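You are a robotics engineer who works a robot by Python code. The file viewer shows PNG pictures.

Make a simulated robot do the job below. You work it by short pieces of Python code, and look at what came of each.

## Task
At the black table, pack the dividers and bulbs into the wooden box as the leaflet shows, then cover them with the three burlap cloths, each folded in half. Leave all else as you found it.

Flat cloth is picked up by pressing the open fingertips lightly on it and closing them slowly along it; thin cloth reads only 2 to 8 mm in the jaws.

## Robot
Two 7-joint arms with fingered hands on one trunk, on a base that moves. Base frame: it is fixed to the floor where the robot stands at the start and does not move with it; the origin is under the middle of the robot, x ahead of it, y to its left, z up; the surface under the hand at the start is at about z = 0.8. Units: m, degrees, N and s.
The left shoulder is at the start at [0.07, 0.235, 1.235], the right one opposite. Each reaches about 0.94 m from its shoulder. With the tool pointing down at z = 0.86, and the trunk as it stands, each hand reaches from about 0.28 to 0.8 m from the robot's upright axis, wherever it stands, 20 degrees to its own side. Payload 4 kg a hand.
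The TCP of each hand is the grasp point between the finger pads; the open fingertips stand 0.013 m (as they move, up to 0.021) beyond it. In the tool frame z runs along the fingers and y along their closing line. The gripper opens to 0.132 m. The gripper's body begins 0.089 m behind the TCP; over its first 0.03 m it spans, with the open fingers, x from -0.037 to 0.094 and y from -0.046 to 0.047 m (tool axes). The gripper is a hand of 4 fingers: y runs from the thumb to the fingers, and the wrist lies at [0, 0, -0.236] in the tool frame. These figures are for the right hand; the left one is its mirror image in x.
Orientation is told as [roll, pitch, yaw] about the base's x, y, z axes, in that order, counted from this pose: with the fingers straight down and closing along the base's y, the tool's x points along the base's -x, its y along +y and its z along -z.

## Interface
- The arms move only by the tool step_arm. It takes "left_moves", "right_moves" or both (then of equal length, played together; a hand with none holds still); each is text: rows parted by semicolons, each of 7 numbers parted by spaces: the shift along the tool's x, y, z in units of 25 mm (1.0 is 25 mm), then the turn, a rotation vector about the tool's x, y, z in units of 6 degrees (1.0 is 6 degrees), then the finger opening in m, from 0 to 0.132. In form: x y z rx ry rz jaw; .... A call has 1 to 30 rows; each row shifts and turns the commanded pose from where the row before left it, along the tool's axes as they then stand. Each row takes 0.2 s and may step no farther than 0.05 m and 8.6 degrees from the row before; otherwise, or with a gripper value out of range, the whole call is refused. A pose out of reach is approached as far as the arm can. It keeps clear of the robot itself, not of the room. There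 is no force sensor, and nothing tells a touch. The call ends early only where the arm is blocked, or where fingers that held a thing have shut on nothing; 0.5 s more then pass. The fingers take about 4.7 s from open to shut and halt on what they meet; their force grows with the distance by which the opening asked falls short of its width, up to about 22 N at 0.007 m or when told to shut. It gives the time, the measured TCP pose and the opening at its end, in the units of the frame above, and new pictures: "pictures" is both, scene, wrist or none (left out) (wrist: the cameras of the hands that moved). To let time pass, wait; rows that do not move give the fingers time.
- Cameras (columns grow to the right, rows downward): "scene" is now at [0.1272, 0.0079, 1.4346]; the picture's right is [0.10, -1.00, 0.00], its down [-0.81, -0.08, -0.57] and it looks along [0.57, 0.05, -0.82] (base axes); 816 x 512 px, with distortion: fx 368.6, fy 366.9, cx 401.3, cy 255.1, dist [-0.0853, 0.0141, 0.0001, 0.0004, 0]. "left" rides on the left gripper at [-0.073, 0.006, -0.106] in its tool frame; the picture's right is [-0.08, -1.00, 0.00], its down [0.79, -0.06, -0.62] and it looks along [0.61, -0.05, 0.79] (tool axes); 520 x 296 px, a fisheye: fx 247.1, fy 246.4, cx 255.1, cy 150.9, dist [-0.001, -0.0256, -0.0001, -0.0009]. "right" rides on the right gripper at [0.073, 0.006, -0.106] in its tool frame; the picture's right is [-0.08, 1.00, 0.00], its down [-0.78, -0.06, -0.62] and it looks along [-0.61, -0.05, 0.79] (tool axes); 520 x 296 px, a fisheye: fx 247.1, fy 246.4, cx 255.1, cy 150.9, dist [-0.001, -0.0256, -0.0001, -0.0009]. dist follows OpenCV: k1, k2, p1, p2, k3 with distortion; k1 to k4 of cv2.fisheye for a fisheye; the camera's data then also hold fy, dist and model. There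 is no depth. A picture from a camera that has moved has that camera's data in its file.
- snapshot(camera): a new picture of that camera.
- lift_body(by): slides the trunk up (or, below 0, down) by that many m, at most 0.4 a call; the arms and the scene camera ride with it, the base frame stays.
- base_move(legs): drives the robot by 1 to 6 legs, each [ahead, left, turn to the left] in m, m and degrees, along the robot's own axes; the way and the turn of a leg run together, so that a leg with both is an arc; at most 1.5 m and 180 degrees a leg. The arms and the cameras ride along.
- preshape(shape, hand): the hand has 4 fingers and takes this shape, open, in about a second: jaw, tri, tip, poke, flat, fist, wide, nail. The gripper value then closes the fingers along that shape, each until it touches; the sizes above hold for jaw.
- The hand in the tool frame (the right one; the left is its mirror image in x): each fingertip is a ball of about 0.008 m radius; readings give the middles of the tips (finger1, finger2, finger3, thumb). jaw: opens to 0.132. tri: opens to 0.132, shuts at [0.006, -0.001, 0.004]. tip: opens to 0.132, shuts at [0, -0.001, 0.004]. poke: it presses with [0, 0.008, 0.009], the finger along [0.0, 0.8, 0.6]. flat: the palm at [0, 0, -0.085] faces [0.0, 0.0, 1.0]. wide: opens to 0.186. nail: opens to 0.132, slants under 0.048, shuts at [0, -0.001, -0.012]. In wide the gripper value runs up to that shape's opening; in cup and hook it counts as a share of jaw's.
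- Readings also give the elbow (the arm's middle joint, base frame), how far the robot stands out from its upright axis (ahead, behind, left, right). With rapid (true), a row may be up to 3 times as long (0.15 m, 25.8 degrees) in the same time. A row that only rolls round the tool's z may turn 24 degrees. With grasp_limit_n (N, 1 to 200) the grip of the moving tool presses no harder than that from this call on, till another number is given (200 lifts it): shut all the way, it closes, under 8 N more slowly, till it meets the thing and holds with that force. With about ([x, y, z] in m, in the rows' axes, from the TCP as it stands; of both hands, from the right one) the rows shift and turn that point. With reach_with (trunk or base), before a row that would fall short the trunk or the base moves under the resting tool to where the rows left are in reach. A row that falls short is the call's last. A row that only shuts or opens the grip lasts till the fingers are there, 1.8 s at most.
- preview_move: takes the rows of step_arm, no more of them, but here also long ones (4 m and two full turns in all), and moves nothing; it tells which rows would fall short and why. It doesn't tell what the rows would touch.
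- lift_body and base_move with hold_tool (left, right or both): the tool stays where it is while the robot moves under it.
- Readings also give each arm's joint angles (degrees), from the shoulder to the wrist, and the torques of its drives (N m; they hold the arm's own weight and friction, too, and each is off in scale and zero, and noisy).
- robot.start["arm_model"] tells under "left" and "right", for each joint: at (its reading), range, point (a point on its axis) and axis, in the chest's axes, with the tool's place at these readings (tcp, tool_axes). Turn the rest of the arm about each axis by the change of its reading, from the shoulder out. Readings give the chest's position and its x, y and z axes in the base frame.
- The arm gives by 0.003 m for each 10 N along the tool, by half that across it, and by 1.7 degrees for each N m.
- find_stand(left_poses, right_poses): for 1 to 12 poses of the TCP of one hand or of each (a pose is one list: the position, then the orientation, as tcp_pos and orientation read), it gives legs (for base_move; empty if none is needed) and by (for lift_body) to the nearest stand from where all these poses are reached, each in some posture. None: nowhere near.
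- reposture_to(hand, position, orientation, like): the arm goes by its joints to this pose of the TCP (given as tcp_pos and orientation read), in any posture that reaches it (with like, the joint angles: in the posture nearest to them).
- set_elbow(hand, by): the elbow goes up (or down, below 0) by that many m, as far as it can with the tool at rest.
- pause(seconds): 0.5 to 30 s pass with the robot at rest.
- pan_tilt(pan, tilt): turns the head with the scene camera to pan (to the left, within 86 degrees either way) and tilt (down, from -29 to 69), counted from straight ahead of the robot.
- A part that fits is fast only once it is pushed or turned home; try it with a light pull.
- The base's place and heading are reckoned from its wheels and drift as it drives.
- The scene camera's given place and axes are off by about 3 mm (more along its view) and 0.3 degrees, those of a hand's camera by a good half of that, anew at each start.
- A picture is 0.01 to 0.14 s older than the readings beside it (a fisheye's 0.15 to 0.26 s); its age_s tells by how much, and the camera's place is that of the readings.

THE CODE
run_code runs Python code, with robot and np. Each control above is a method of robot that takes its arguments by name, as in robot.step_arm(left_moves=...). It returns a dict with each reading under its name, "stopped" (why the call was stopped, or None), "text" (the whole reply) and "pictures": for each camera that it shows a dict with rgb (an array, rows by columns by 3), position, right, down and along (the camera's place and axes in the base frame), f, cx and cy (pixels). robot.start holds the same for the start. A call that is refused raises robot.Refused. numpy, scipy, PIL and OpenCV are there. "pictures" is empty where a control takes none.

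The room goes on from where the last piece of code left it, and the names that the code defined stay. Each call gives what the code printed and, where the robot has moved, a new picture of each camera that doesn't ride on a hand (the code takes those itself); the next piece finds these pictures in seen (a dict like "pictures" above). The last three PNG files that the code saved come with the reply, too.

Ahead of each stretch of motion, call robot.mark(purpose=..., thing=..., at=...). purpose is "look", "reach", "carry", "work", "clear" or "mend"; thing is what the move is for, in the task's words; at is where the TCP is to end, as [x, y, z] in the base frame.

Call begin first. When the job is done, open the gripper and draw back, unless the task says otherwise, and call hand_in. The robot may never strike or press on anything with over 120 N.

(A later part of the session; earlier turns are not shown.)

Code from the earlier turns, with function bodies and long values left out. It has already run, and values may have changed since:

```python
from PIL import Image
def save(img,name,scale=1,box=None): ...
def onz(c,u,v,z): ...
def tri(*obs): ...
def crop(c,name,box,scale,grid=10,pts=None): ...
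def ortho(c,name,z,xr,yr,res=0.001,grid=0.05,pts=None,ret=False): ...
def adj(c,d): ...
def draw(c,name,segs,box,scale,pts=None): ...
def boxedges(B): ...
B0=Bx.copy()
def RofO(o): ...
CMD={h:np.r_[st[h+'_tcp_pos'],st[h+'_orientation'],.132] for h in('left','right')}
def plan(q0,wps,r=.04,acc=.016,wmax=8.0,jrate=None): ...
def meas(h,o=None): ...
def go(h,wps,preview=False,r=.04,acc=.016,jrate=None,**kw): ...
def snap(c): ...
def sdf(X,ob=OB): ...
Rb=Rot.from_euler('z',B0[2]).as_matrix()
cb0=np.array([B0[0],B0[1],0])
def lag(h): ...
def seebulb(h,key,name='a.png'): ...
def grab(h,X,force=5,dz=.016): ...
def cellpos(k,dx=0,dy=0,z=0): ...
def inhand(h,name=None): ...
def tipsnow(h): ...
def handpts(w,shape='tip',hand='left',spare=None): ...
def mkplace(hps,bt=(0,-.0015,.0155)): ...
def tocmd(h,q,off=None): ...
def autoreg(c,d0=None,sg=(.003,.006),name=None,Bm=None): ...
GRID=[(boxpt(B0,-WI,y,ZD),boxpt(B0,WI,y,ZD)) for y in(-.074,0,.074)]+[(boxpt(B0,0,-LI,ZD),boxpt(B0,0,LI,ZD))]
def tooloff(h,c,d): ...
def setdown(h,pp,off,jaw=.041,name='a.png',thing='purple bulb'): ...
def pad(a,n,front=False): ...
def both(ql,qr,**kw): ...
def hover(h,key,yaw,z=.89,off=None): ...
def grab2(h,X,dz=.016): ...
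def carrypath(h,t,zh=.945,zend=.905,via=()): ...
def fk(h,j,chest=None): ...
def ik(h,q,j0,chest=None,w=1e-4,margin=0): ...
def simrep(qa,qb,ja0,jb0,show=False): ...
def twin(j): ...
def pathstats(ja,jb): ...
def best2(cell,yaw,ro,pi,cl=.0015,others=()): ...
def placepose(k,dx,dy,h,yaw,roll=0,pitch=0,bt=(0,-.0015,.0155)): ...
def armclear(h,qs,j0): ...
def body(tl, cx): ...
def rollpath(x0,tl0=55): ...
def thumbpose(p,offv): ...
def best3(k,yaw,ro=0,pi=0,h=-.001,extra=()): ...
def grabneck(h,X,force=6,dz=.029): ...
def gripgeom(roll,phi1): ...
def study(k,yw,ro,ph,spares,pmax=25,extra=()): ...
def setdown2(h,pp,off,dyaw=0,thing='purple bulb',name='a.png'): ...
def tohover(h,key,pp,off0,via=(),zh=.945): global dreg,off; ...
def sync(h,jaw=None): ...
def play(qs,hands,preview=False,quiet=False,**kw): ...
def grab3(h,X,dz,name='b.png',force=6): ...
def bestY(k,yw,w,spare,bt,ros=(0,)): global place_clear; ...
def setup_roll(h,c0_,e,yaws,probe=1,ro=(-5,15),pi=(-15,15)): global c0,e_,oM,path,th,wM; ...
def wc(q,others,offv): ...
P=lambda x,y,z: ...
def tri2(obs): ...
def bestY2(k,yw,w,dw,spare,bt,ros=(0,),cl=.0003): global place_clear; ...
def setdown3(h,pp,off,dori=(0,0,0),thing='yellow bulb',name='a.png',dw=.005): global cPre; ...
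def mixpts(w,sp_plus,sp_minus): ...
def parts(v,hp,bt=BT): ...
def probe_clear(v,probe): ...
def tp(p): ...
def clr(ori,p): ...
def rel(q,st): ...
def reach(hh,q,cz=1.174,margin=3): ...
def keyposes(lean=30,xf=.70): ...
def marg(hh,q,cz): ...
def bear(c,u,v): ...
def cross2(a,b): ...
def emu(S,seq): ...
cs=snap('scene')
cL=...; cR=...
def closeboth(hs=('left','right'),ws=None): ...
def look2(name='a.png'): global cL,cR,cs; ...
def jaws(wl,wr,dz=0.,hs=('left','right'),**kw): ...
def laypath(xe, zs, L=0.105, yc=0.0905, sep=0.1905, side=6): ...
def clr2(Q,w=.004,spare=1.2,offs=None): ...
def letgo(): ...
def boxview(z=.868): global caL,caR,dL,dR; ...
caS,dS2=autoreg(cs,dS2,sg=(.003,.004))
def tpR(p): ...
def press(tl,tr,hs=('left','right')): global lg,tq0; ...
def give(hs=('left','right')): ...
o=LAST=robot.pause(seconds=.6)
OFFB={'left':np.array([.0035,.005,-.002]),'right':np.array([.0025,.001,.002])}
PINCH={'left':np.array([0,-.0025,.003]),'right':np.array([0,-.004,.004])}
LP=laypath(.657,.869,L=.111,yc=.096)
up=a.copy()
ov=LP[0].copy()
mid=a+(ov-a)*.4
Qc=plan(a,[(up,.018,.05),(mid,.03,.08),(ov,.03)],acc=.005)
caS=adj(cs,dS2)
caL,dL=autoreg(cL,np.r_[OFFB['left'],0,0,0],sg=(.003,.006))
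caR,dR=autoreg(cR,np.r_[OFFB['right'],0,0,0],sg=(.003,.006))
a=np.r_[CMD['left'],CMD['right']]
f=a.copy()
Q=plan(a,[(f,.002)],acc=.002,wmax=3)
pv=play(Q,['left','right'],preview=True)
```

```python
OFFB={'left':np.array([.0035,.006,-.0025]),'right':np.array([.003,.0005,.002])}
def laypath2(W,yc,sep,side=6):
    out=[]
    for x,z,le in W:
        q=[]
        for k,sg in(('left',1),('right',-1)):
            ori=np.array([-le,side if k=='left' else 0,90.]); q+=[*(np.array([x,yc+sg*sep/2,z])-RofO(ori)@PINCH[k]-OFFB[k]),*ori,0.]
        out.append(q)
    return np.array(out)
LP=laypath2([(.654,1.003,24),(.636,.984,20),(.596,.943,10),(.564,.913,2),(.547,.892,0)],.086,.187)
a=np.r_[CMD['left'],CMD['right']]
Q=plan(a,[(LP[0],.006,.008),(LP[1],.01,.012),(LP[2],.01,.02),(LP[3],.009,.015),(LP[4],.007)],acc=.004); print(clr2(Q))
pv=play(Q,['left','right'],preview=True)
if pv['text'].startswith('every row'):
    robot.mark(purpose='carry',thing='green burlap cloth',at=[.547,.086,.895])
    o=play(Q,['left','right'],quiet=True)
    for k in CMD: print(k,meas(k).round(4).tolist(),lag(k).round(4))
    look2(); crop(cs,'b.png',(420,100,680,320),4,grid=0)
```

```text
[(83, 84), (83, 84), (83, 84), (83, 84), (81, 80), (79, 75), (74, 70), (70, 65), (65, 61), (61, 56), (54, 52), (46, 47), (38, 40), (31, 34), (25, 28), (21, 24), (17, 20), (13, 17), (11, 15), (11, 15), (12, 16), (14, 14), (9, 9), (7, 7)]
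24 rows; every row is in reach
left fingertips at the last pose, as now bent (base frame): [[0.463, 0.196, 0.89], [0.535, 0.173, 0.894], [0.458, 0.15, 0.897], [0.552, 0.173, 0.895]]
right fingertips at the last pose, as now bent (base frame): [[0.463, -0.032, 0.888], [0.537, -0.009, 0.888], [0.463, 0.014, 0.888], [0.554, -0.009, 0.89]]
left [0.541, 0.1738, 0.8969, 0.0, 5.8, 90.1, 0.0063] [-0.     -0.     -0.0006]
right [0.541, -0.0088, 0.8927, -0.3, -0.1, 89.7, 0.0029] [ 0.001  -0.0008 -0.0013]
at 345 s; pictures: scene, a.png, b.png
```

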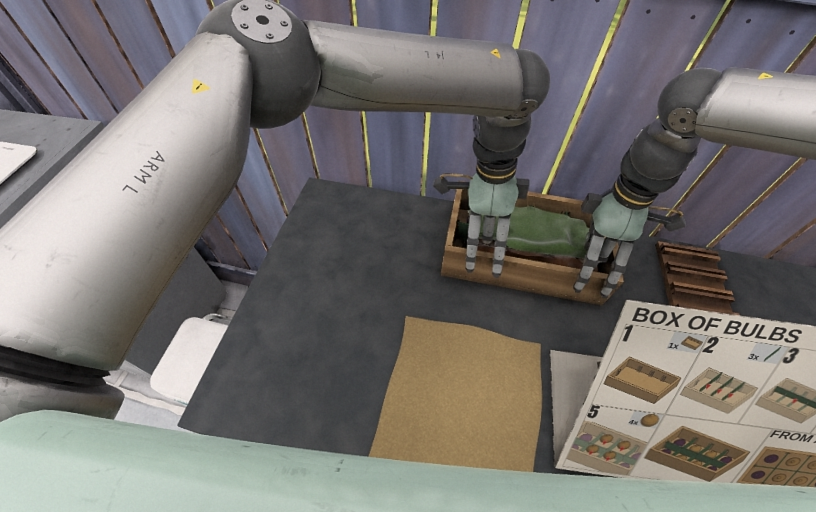

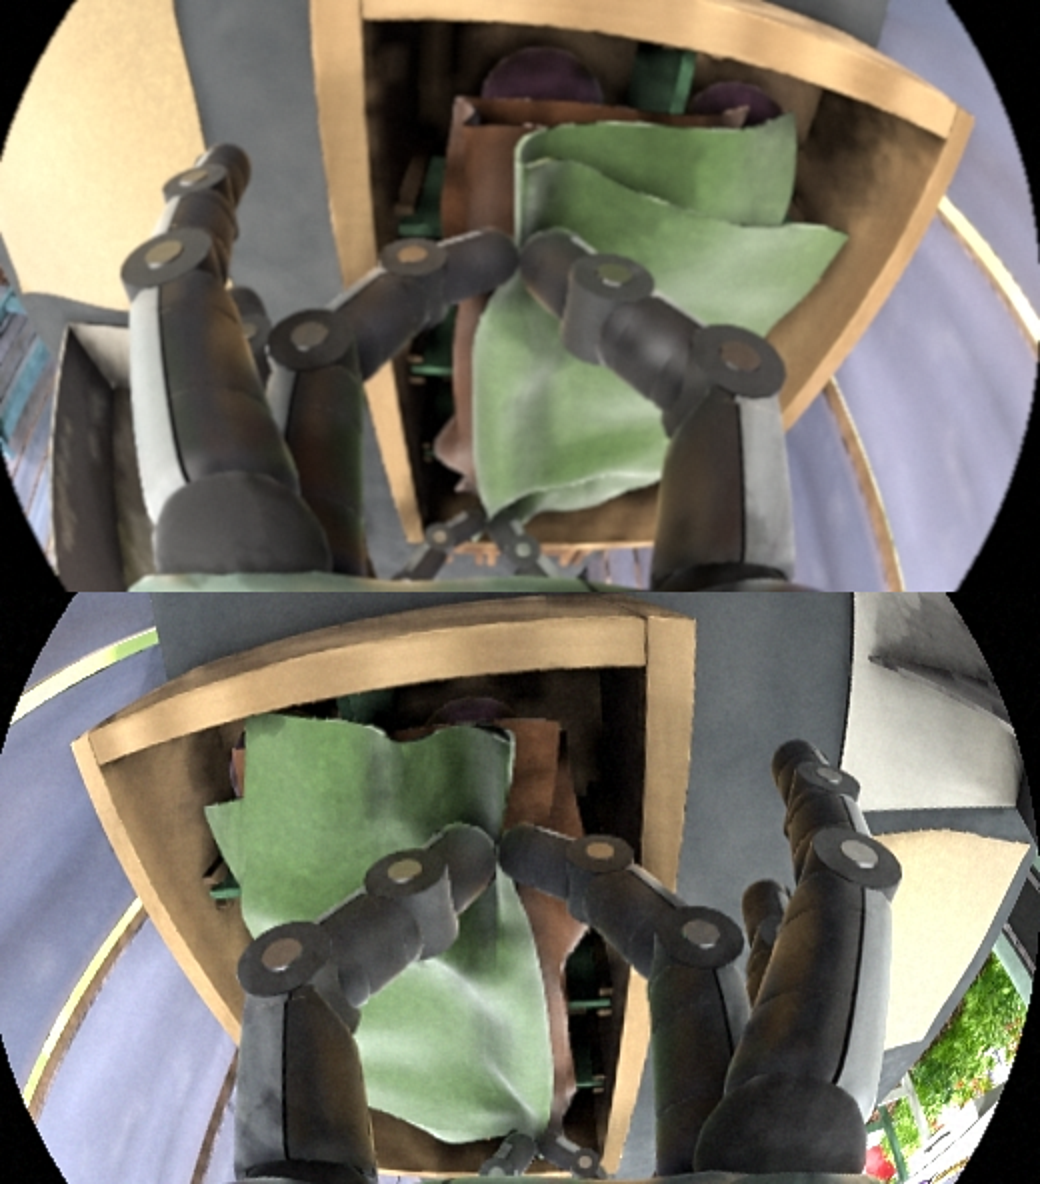

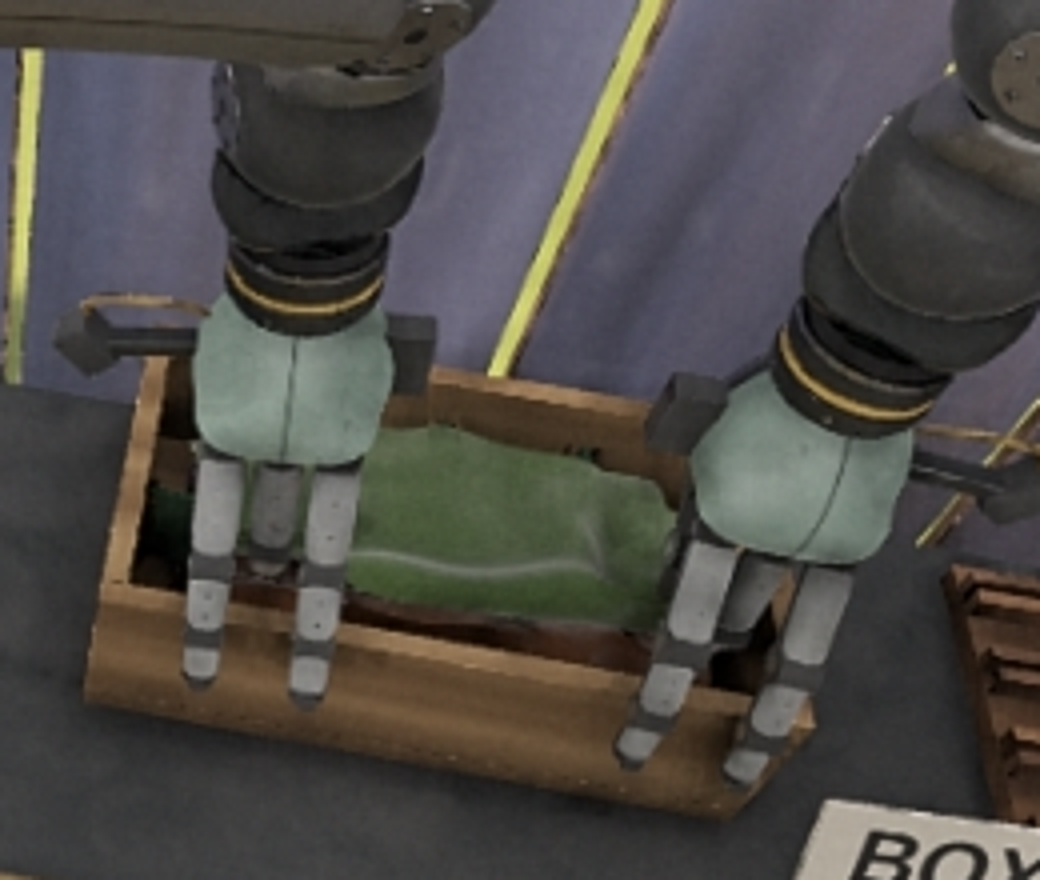

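```python
robot.mark(purpose='clear',thing='green burlap cloth',at=[.547,.086,.96])
Q=letgo(); print(clr2(Q))
o=play(Q,['left','right'],quiet=True)
look2('c.png'); boxview(.868)
```

```text
[(8, 8), (10, 9), (11, 10), (13, 12), (16, 15), (23, 23), (33, 34), (46, 46), (56, 57), (62, 63)]
reg [ 0.0029  0.0038 -0.0029  0.0032 -0.0031  0.009 ] [('iF', 45, 0.1), ('iL', 21, 0.3), ('iN', 54, -0.1), ('iR', 69, -0.2), ('oF', 45, -0.1), ('oL', 10, -0.9), ('oN', 54, 0.3), ('oR', 69, 0.1)]
reg [ 0.0008  0.0013  0.0009  0.0045 -0.0087 -0.0057] [('iF', 48, -0.1), ('iL', 69, 0.1), ('iN', 57, 0.1), ('iR', 69, 0.1), ('oF', 47, -0.0), ('oL', 69, 0.0), ('oN', 57, 0.0), ('oR', 59, -0.2)]
[ 0.0039  0.0042 -0.0031] [0.0021 0.0018 0.0013]
at 348 s; pictures: scene, c.png, a.png, b.png
```

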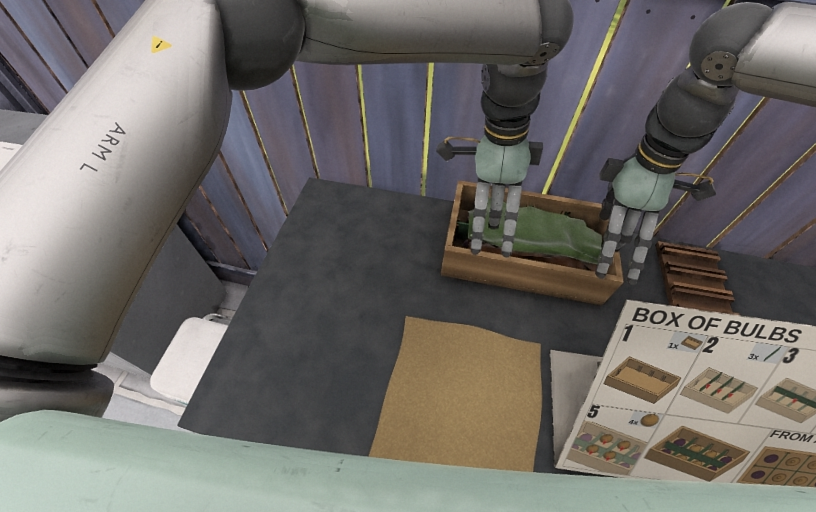

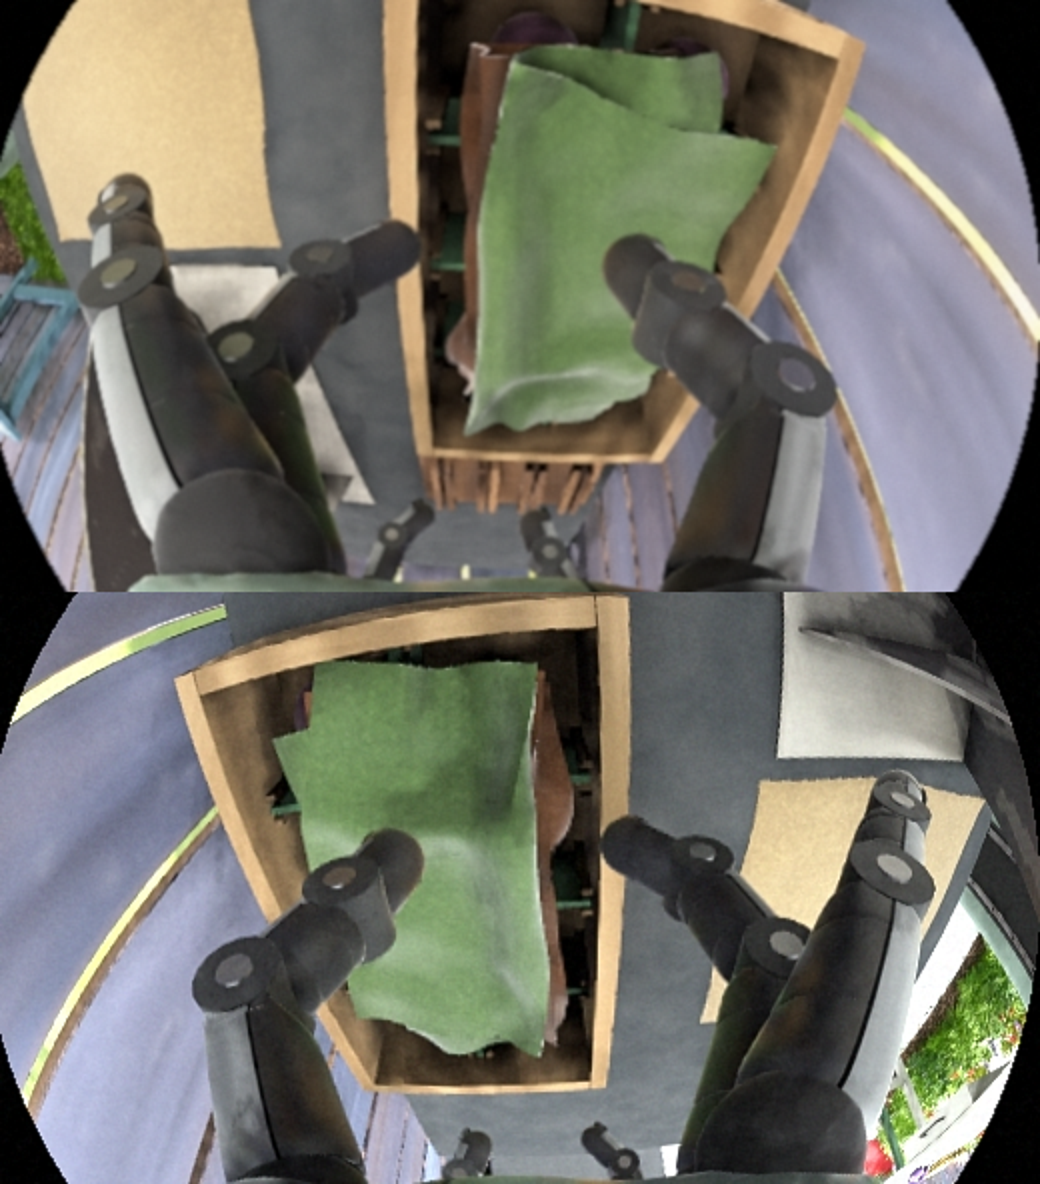

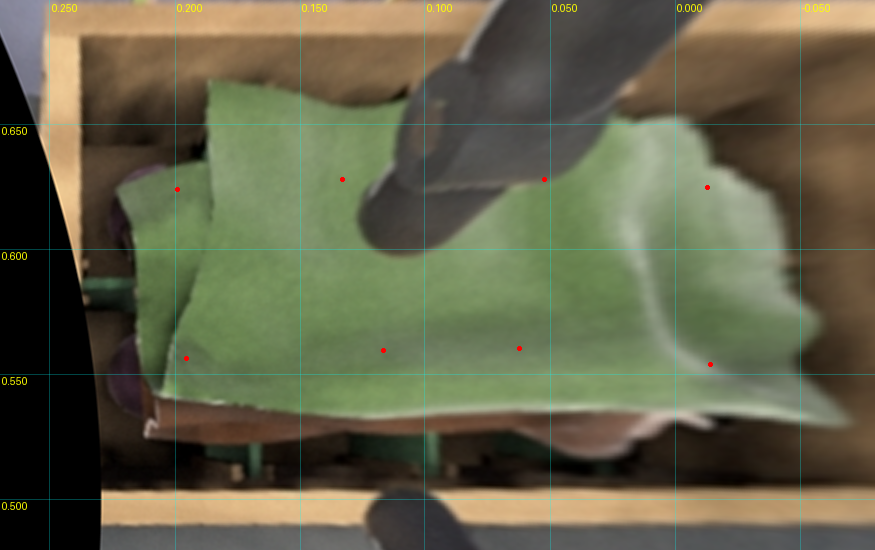

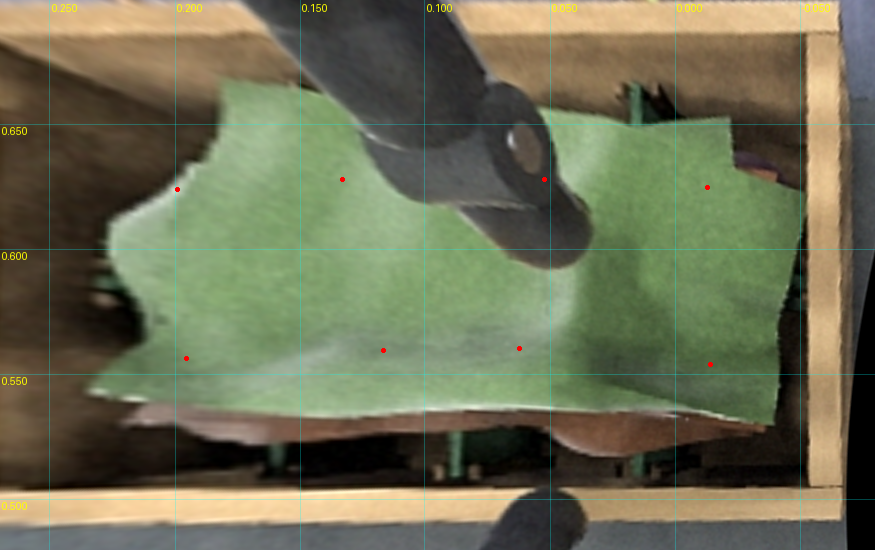

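```python
oM=[21,0,90]; wM=.056; th=np.array([0,-.037,.0035]); offR=np.array([.0015,.003,.0015])+[0,-.0006,-.0005]
def tpR(p): return np.r_[np.array(p)-RofO(oM)@th-offR,oM,wM]
pA=[.589,.141,.863+.0088+.004+.016]
cl_=CMD['left']; cr_=CMD['right']
OFFT={'left':np.array([.001,.005,-.003]),'right':np.array([.004,.002,.002])}
gl=np.r_[np.array([.268,.277,.85])-OFFT['left'],0,0,90,.036]
ql=plan(cl_,[(np.r_[.36,.27,.94,0,0,90,.04],.04,.08),(gl,.03)],acc=.01)
qA=tpR(pA); qr=plan(cr_,[(np.r_[qA[:2],.955,qA[3:]],.025,.035),(qA,.015)],acc=.008)
qr=np.vstack([np.repeat(cr_[None],3,0),qr]); n=max(len(ql),len(qr)); Q=np.c_[pad(ql,n),pad(qr,n)]
print(n,np.linalg.norm(Q[:,:3]-Q[:,7:10],axis=1).round(2),clr2(Q))
def partsR(q):
    P,Rr,I=handpts(q[6],'tip','right',spare=0); X=q[:3]+offR+P@RofO(q[3:6]).T; d=sdf((X-cb0)@Rb)-Rr; return [int(1000*d[I==k].min()) for k in range(5)]
print([partsR(tpR([x,.1667,.875])) for x in(.589,.575,.565,.555,.545)])
pv=play(Q,['left','right'],preview=True)
if pv['text'].startswith('every row'):
    robot.mark(purpose='mend',thing='green burlap cloth',at=tpR([.555,.1667,.875])[:3].round(3).tolist())
    o=play(Q,['left','right'],quiet=True); h='right'
    look2(); caR,dR=autoreg(cR,dR,sg=(.003,.006)); off=tooloff(h,cR,dR)
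    tipw=meas(h)[:3]+off+RofO(meas(h)[3:6])@np.array(o['right_fingertips'][3]); print(off.round(4),'thumb',tipw.round(4),'want',pA,lag(h).round(4))
    draw(caR,'b.png',list(boxedges(B0).values())[:8]+GRID,(0,0,460,260),3)
```

```text
14 [0.18 0.19 0.2  0.22 0.24 0.26 0.27 0.28 0.29 0.3  0.31 0.32 0.32 0.32] [(62, 63), (60, 63), (60, 63), (53, 63), (51, 64), (65, 64), (86, 65), (105, 66), (119, 67), (134, 65), (148, 52), (157, 36), (160, 24), (160, 20)]
[[8, 2, 51, 51, 92], [2, 2, 58, 58, 94], [2, 2, 62, 62, 91], [6, 2, 66, 66, 87], [13, 2, 70, 70, 82]]
14 rows; every row is in reach
left fingertips at the last pose, as now bent (base frame): [[0.165, 0.295, 0.864], [0.234, 0.272, 0.847], [0.167, 0.249, 0.862], [0.301, 0.272, 0.848]]
right fingertips at the last pose, as now bent (base frame): [[0.463, 0.115, 0.954], [0.522, 0.138, 0.913], [0.463, 0.161, 0.954], [0.585, 0.138, 0.891]]
reg [ 0.0001  0.0031  0.001   0.0044 -0.0102 -0.006 ] [('iF', 27, -0.2), ('iL', 39, 0.1), ('iN', 24, 0.2), ('oF', 27, 0.1), ('oL', 39, -0.1), ('oN', 24, -0.2)]
[0.0015 0.0038 0.001 ] thumb [0.5898 0.1417 0.8911] want [0.589, 0.141, 0.8918] [ 0.0011 -0.0002 -0.0002]
at 351 s; pictures: scene, a.png, b.png
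```

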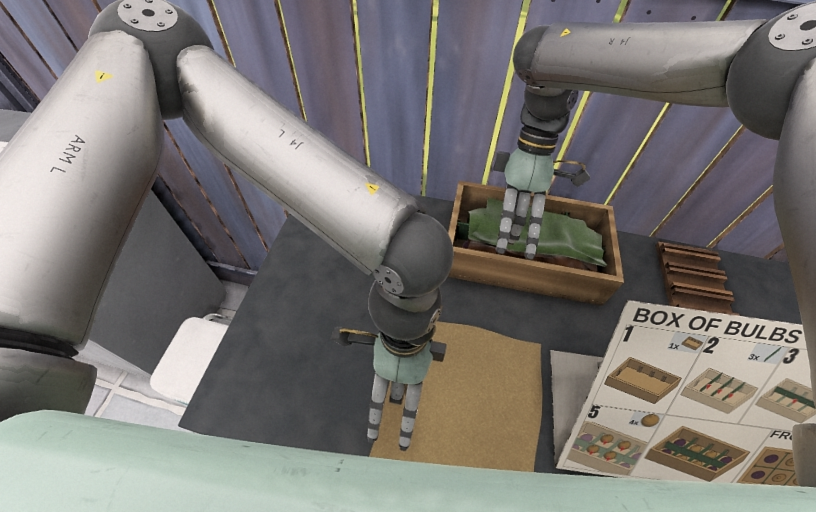

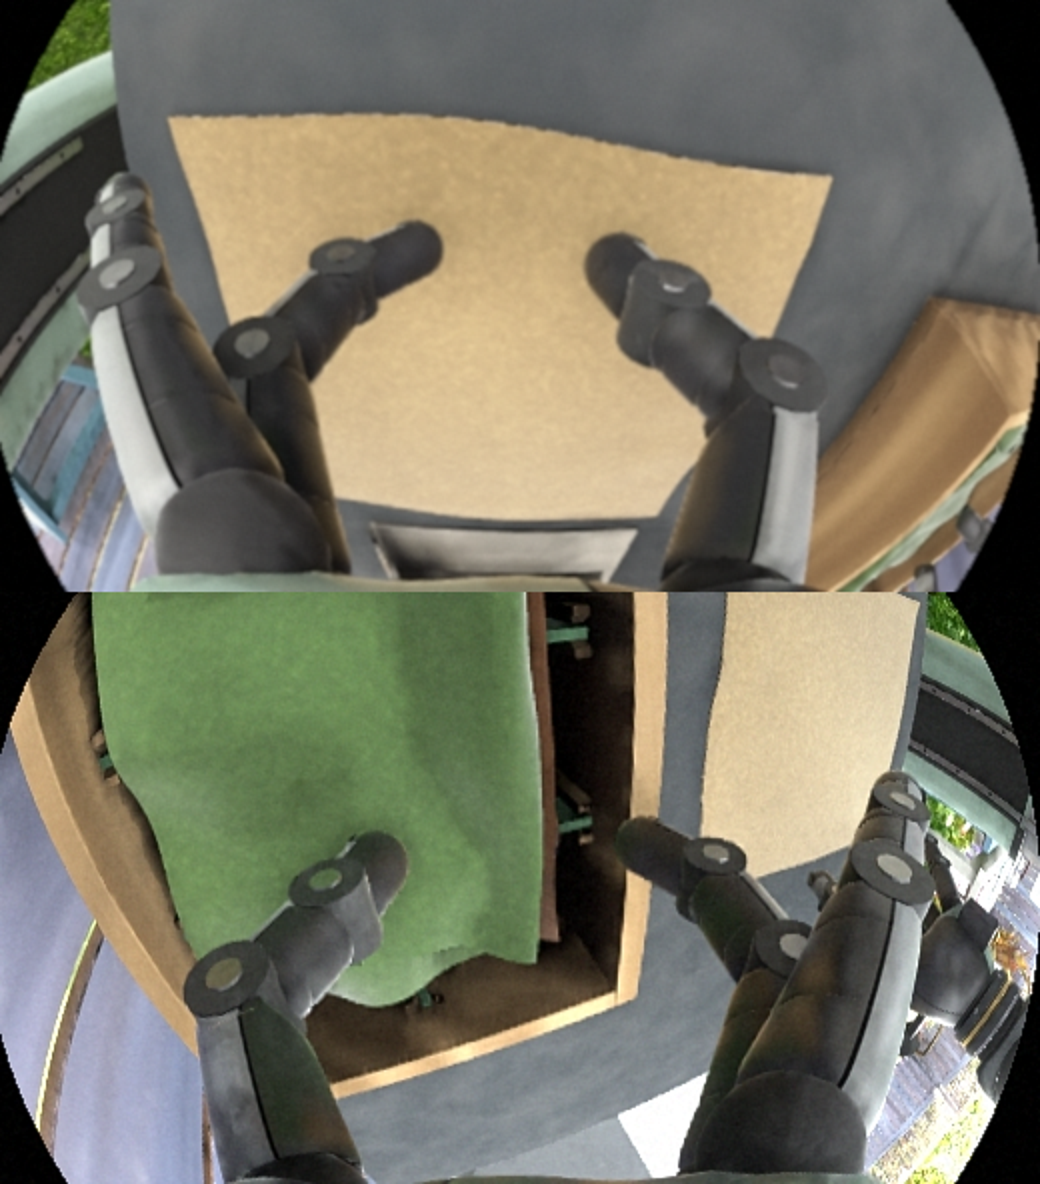

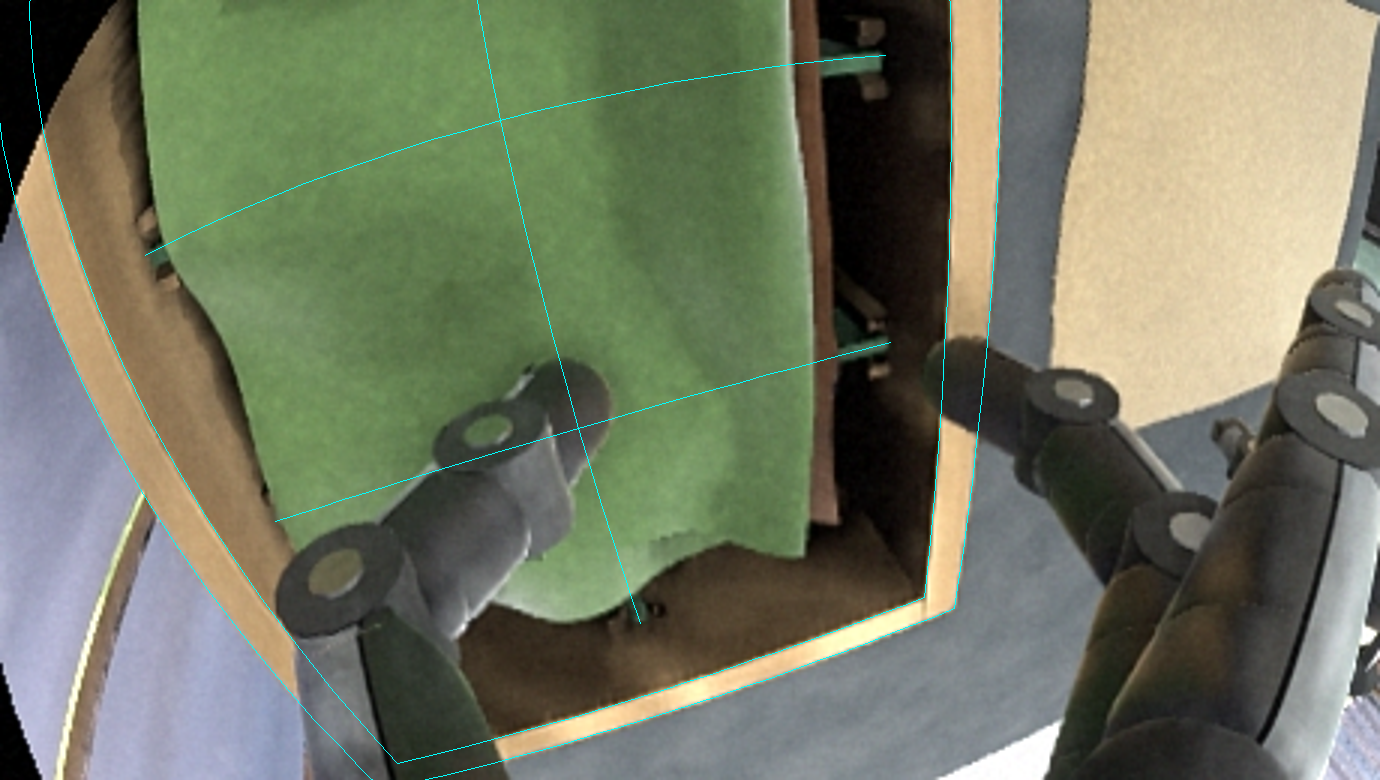

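```python
import inspect
print(PINCH,OFFB,OFFT,offR)
look2()
save(cs['rgb'],'b.png',2)
```

```text
{'left': array([ 0.    , -0.0025,  0.003 ]), 'right': array([ 0.   , -0.004,  0.004])} {'left': array([ 0.0035,  0.006 , -0.0025]), 'right': array([0.003 , 0.0005, 0.002 ])} {'left': array([ 0.001,  0.005, -0.003]), 'right': array([0.004, 0.002, 0.002])} [0.0015 0.0024 0.001 ]
at 351 s; pictures: a.png, b.png
```

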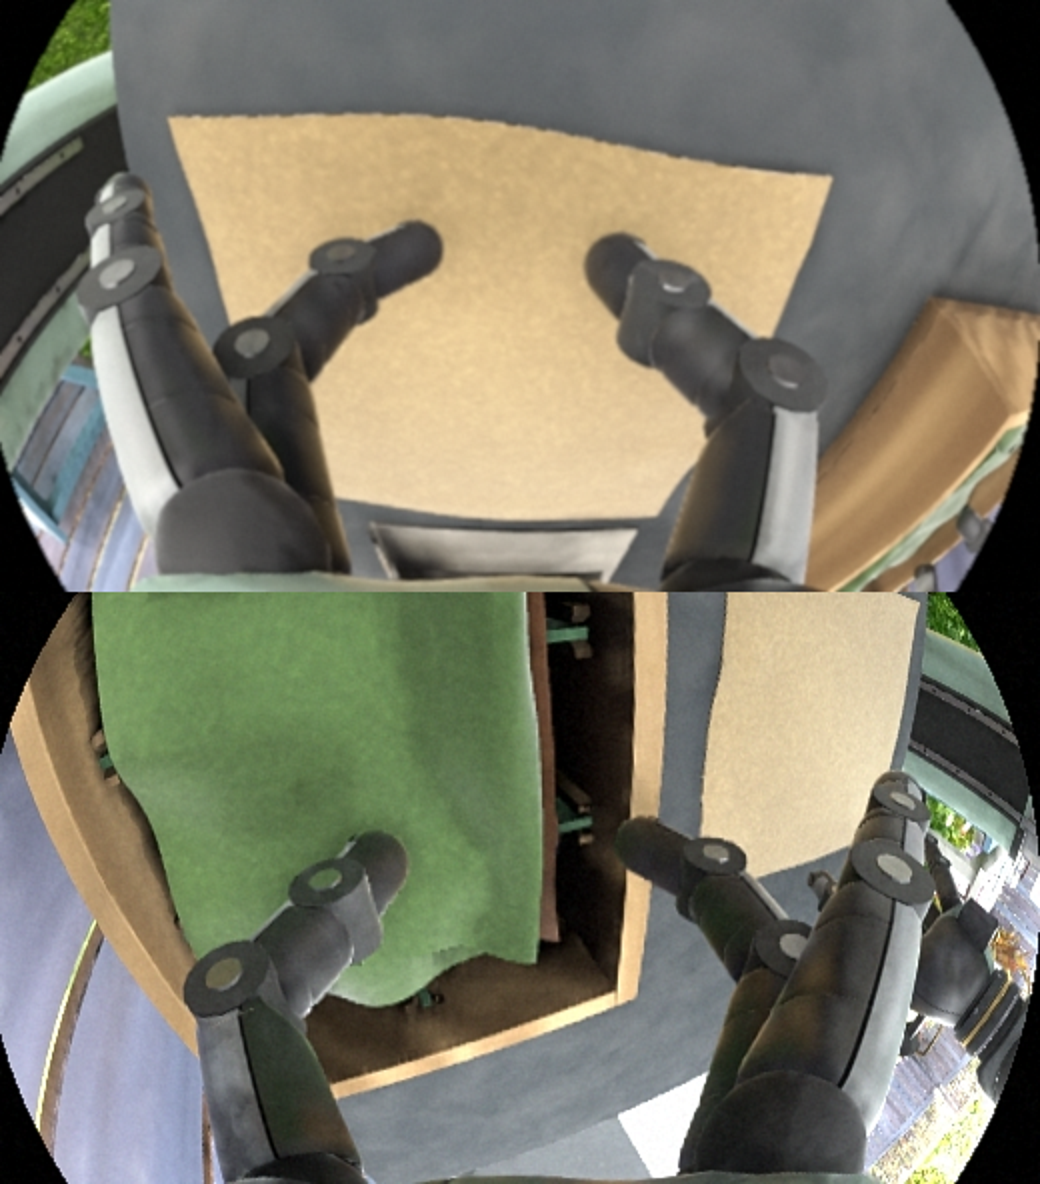

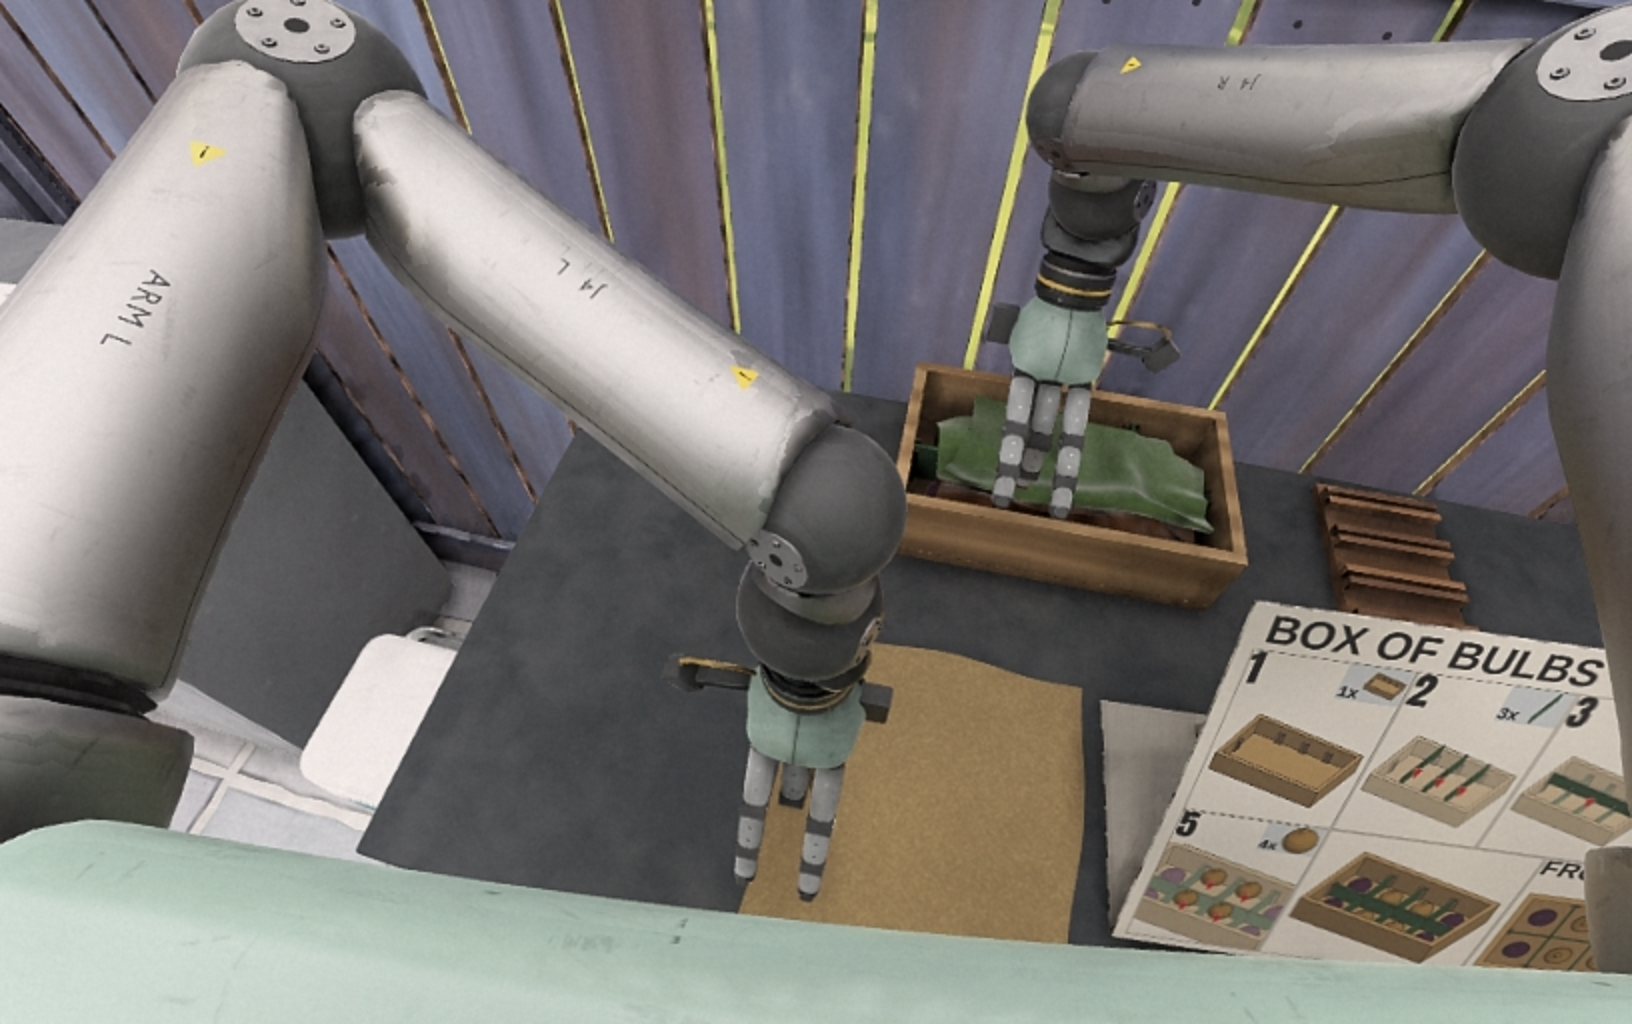

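```python
h='right'
print(lag(h), partsR(tpR([.5898,.1417,.875])))
cR0=cR; cs0=cs
robot.mark(purpose='mend',thing='green burlap cloth (square the top layer)',at=tpR([.5898,.1417,.875])[:3].tolist())
lg={k:lag(k).copy() for k in CMD}; tq0={k:np.array(LAST[k+'_joint torques']) for k in CMD}
o=go(h,[(tpR([.5898,.1417,.880]),.006,.002),(tpR([.5898,.1417,.8745]),.003)],acc=.004,quiet=True)
give(('right',))
cR=snap('right'); save(np.vstack([cR0['rgb'],cR['rgb']]),'a.png',2)
```

```text
[ 0.00108819 -0.0002     -0.00022715] [9, 2, 51, 51, 91]
right [0.5562, 0.1387, 0.8897, 20.7, -0.4, 89.8, 0.055] cmd [ 0.89 21.    0.  ] give [ 0.0001 -0.0004 -0.0001] [-0.1  0.1 -0.   1.1  0.2 -0.2 -0. ] [[-0.0005, 0.0366, 0.0046], [0.0005, -0.0369, 0.0043]]
at 353 s; pictures: scene, a.png
```

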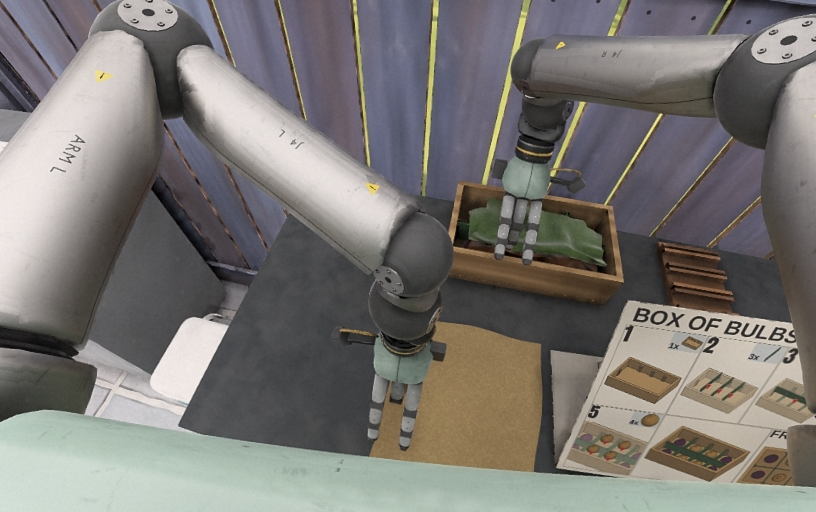

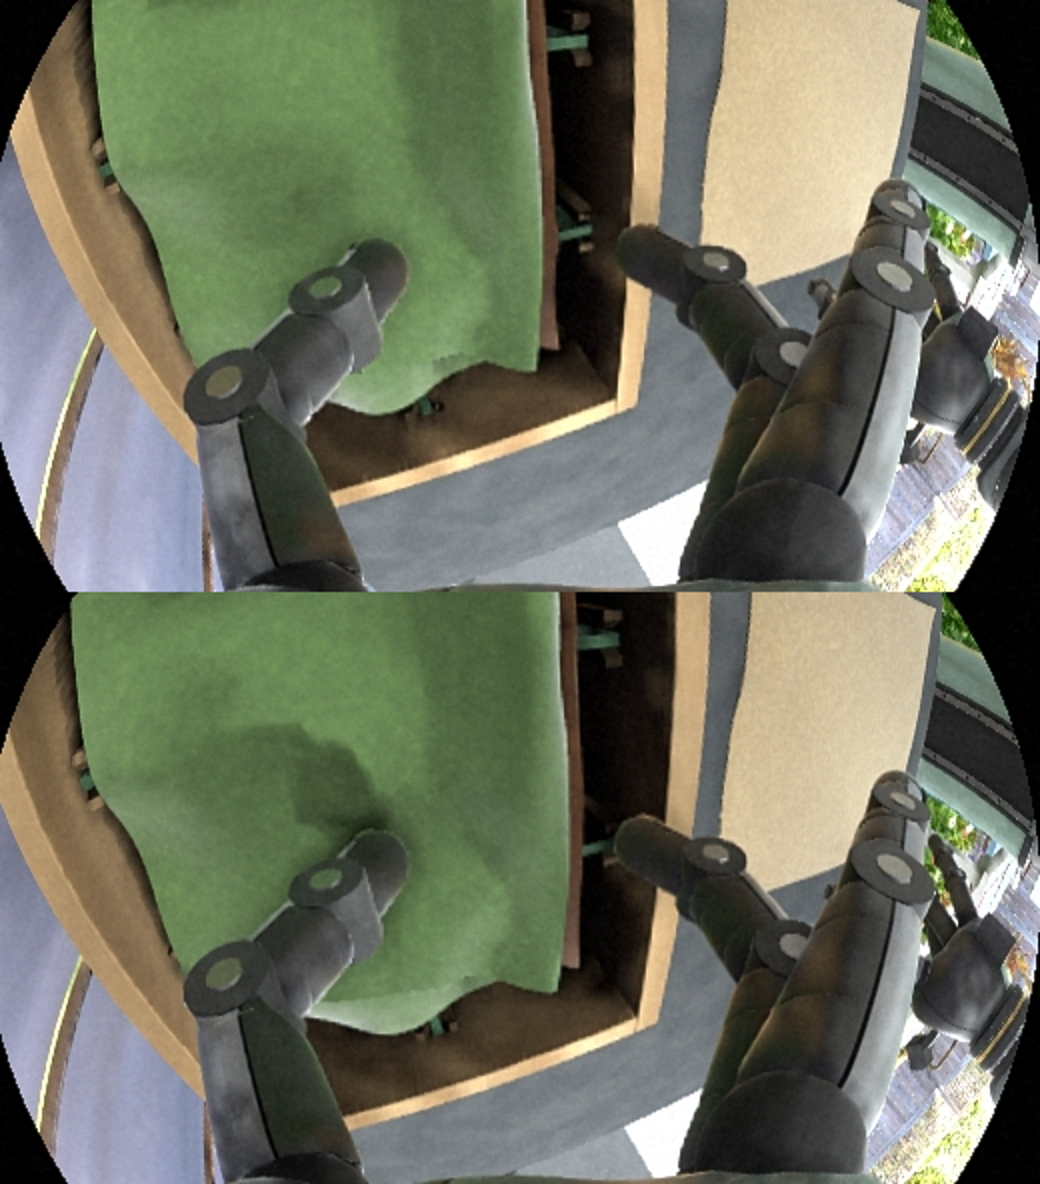

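```python
cR0=cR
o=go(h,[(tpR([.5898,.1425,.8733]),.002,.001),(tpR([.5898,.1540,.8733]),.004)],acc=.004,quiet=True)
give(('right',))
cR=snap('right')
def reg2(c):
    ca,d=autoreg(c,np.r_[OFFB['right'],0,0,0],sg=(.004,.008)); return ca
ca0=reg2(cR0); ca1=reg2(cR)
i0,_,_=ortho(ca0,'',.868,(.49,.69),(.06,.26),res=.0004,ret=True); i1,_,_=ortho(ca1,'',.868,(.49,.69),(.06,.26),res=.0004,ret=True)
save(np.hstack([i0,i1]),'b.png',1.5)
save(np.vstack([cR0['rgb'],cR['rgb']]),'a.png',2)
```

```text
right [0.5562, 0.151, 0.8888, 20.5, -0.4, 89.8, 0.0564] cmd [ 0.8888 21.      0.    ] give [ 0.0001 -0.0004  0.0002] [-1.6 -0.4  0.3  1.   0.4 -0.  -0. ] [[-0.0005, 0.0366, 0.0046], [-0.0005, -0.0384, 0.0023]]
reg [ 0.0003  0.0031  0.001   0.0042 -0.0095 -0.0055] [('iF', 24, -0.2), ('iL', 42, 0.0), ('iN', 24, 0.1), ('oF', 23, 0.2), ('oL', 42, -0.1), ('oN', 24, -0.1)]
reg [ 0.0001  0.0031  0.001   0.0046 -0.0102 -0.0057] [('iF', 24, -0.2), ('iL', 51, 0.0), ('iN', 21, 0.1), ('oF', 24, 0.2), ('oL', 51, -0.0), ('oN', 21, -0.1)]
at 354 s; pictures: scene, b.png, a.png
```

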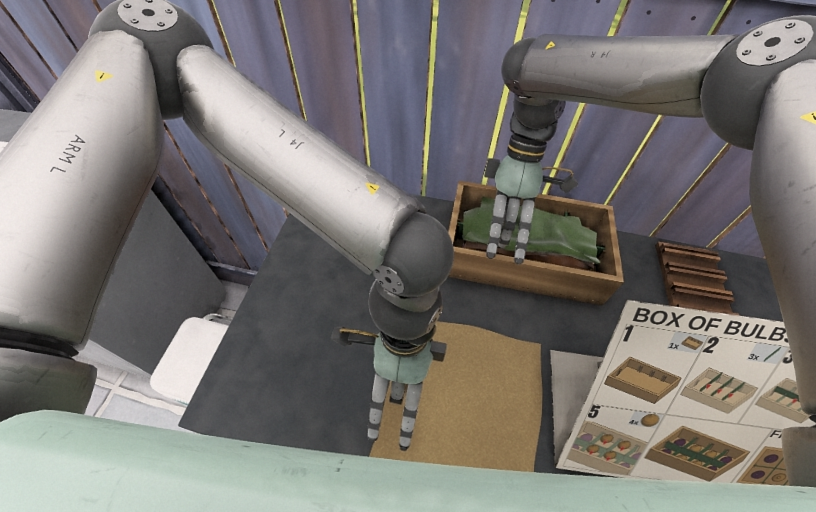

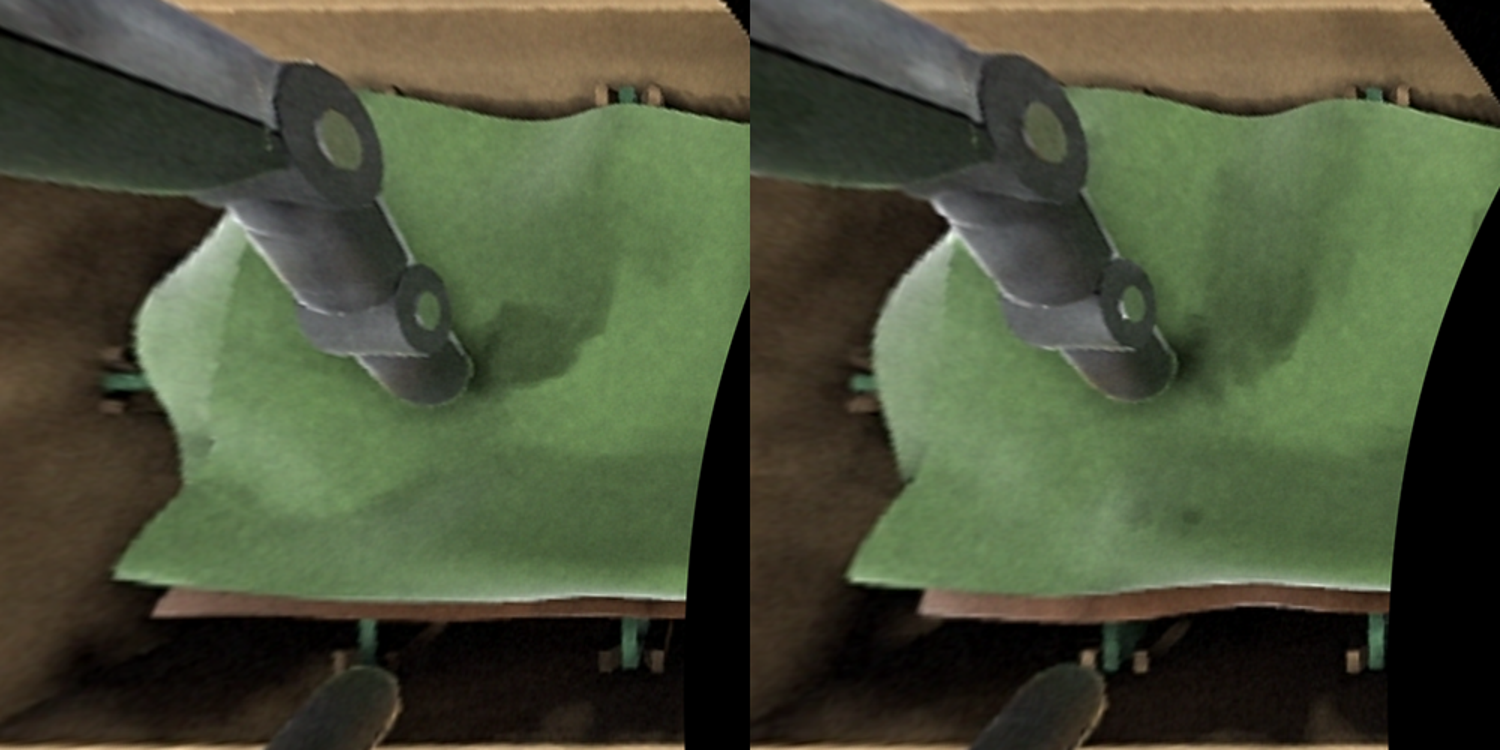

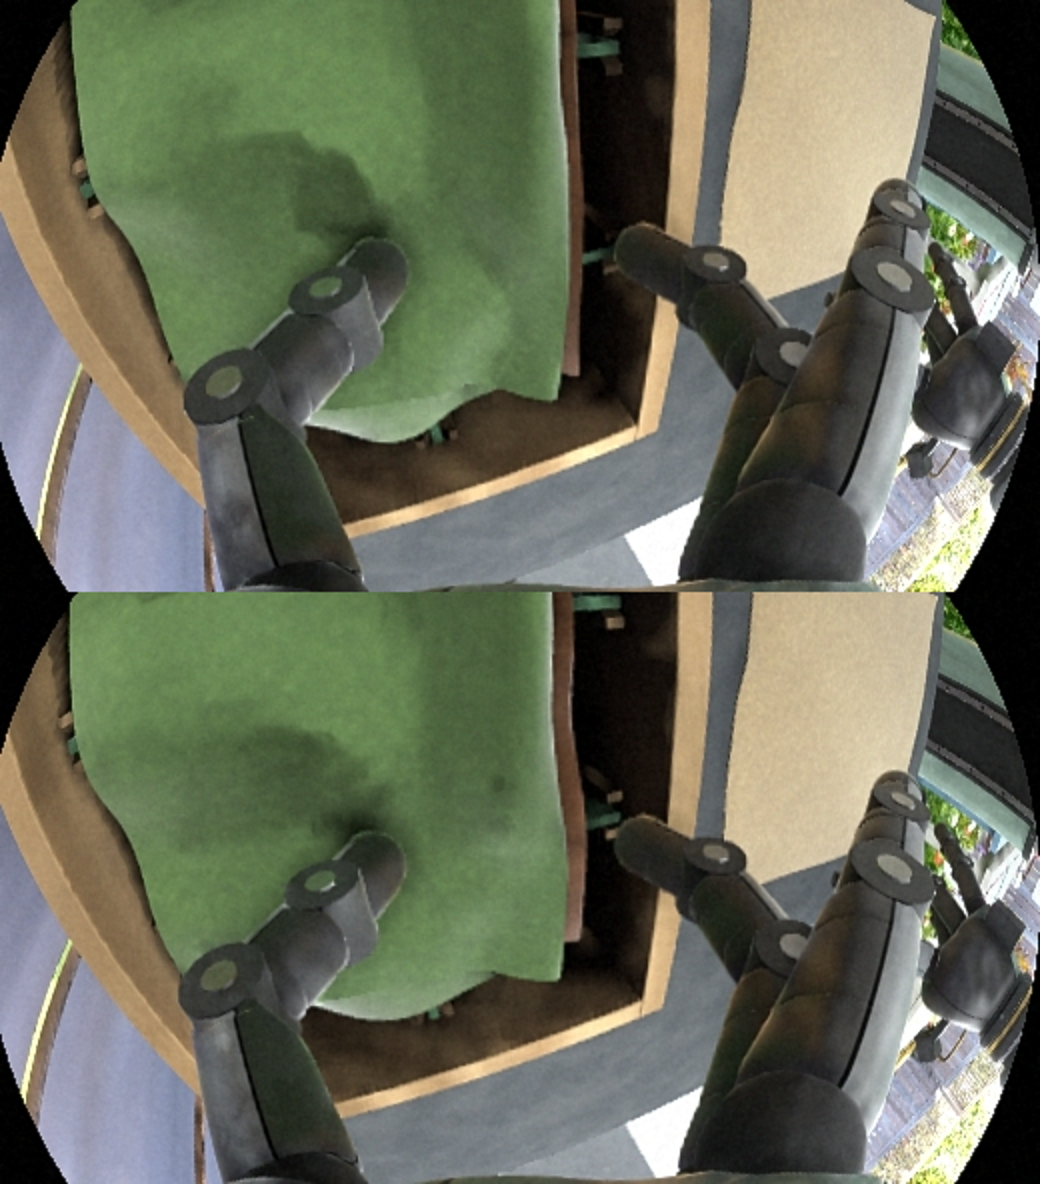

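```python
cs=snap('scene')
bx=(440,175,630,295)
a=np.array(Image.fromarray(cs0['rgb']).crop(bx).resize((1140,720),Image.BICUBIC)); b=np.array(Image.fromarray(cs['rgb']).crop(bx).resize((1140,720),Image.BICUBIC))
g=lambda x:(255*(x/255.)**.7).astype(np.uint8)
save(np.vstack([g(a),g(b)]),'a.png',1)
print(cs0['position'],cs['position'])
```

```text
[0.0949 0.2362 1.4315] [0.0945 0.2362 1.4316]
at 354 s; pictures: a.png
```

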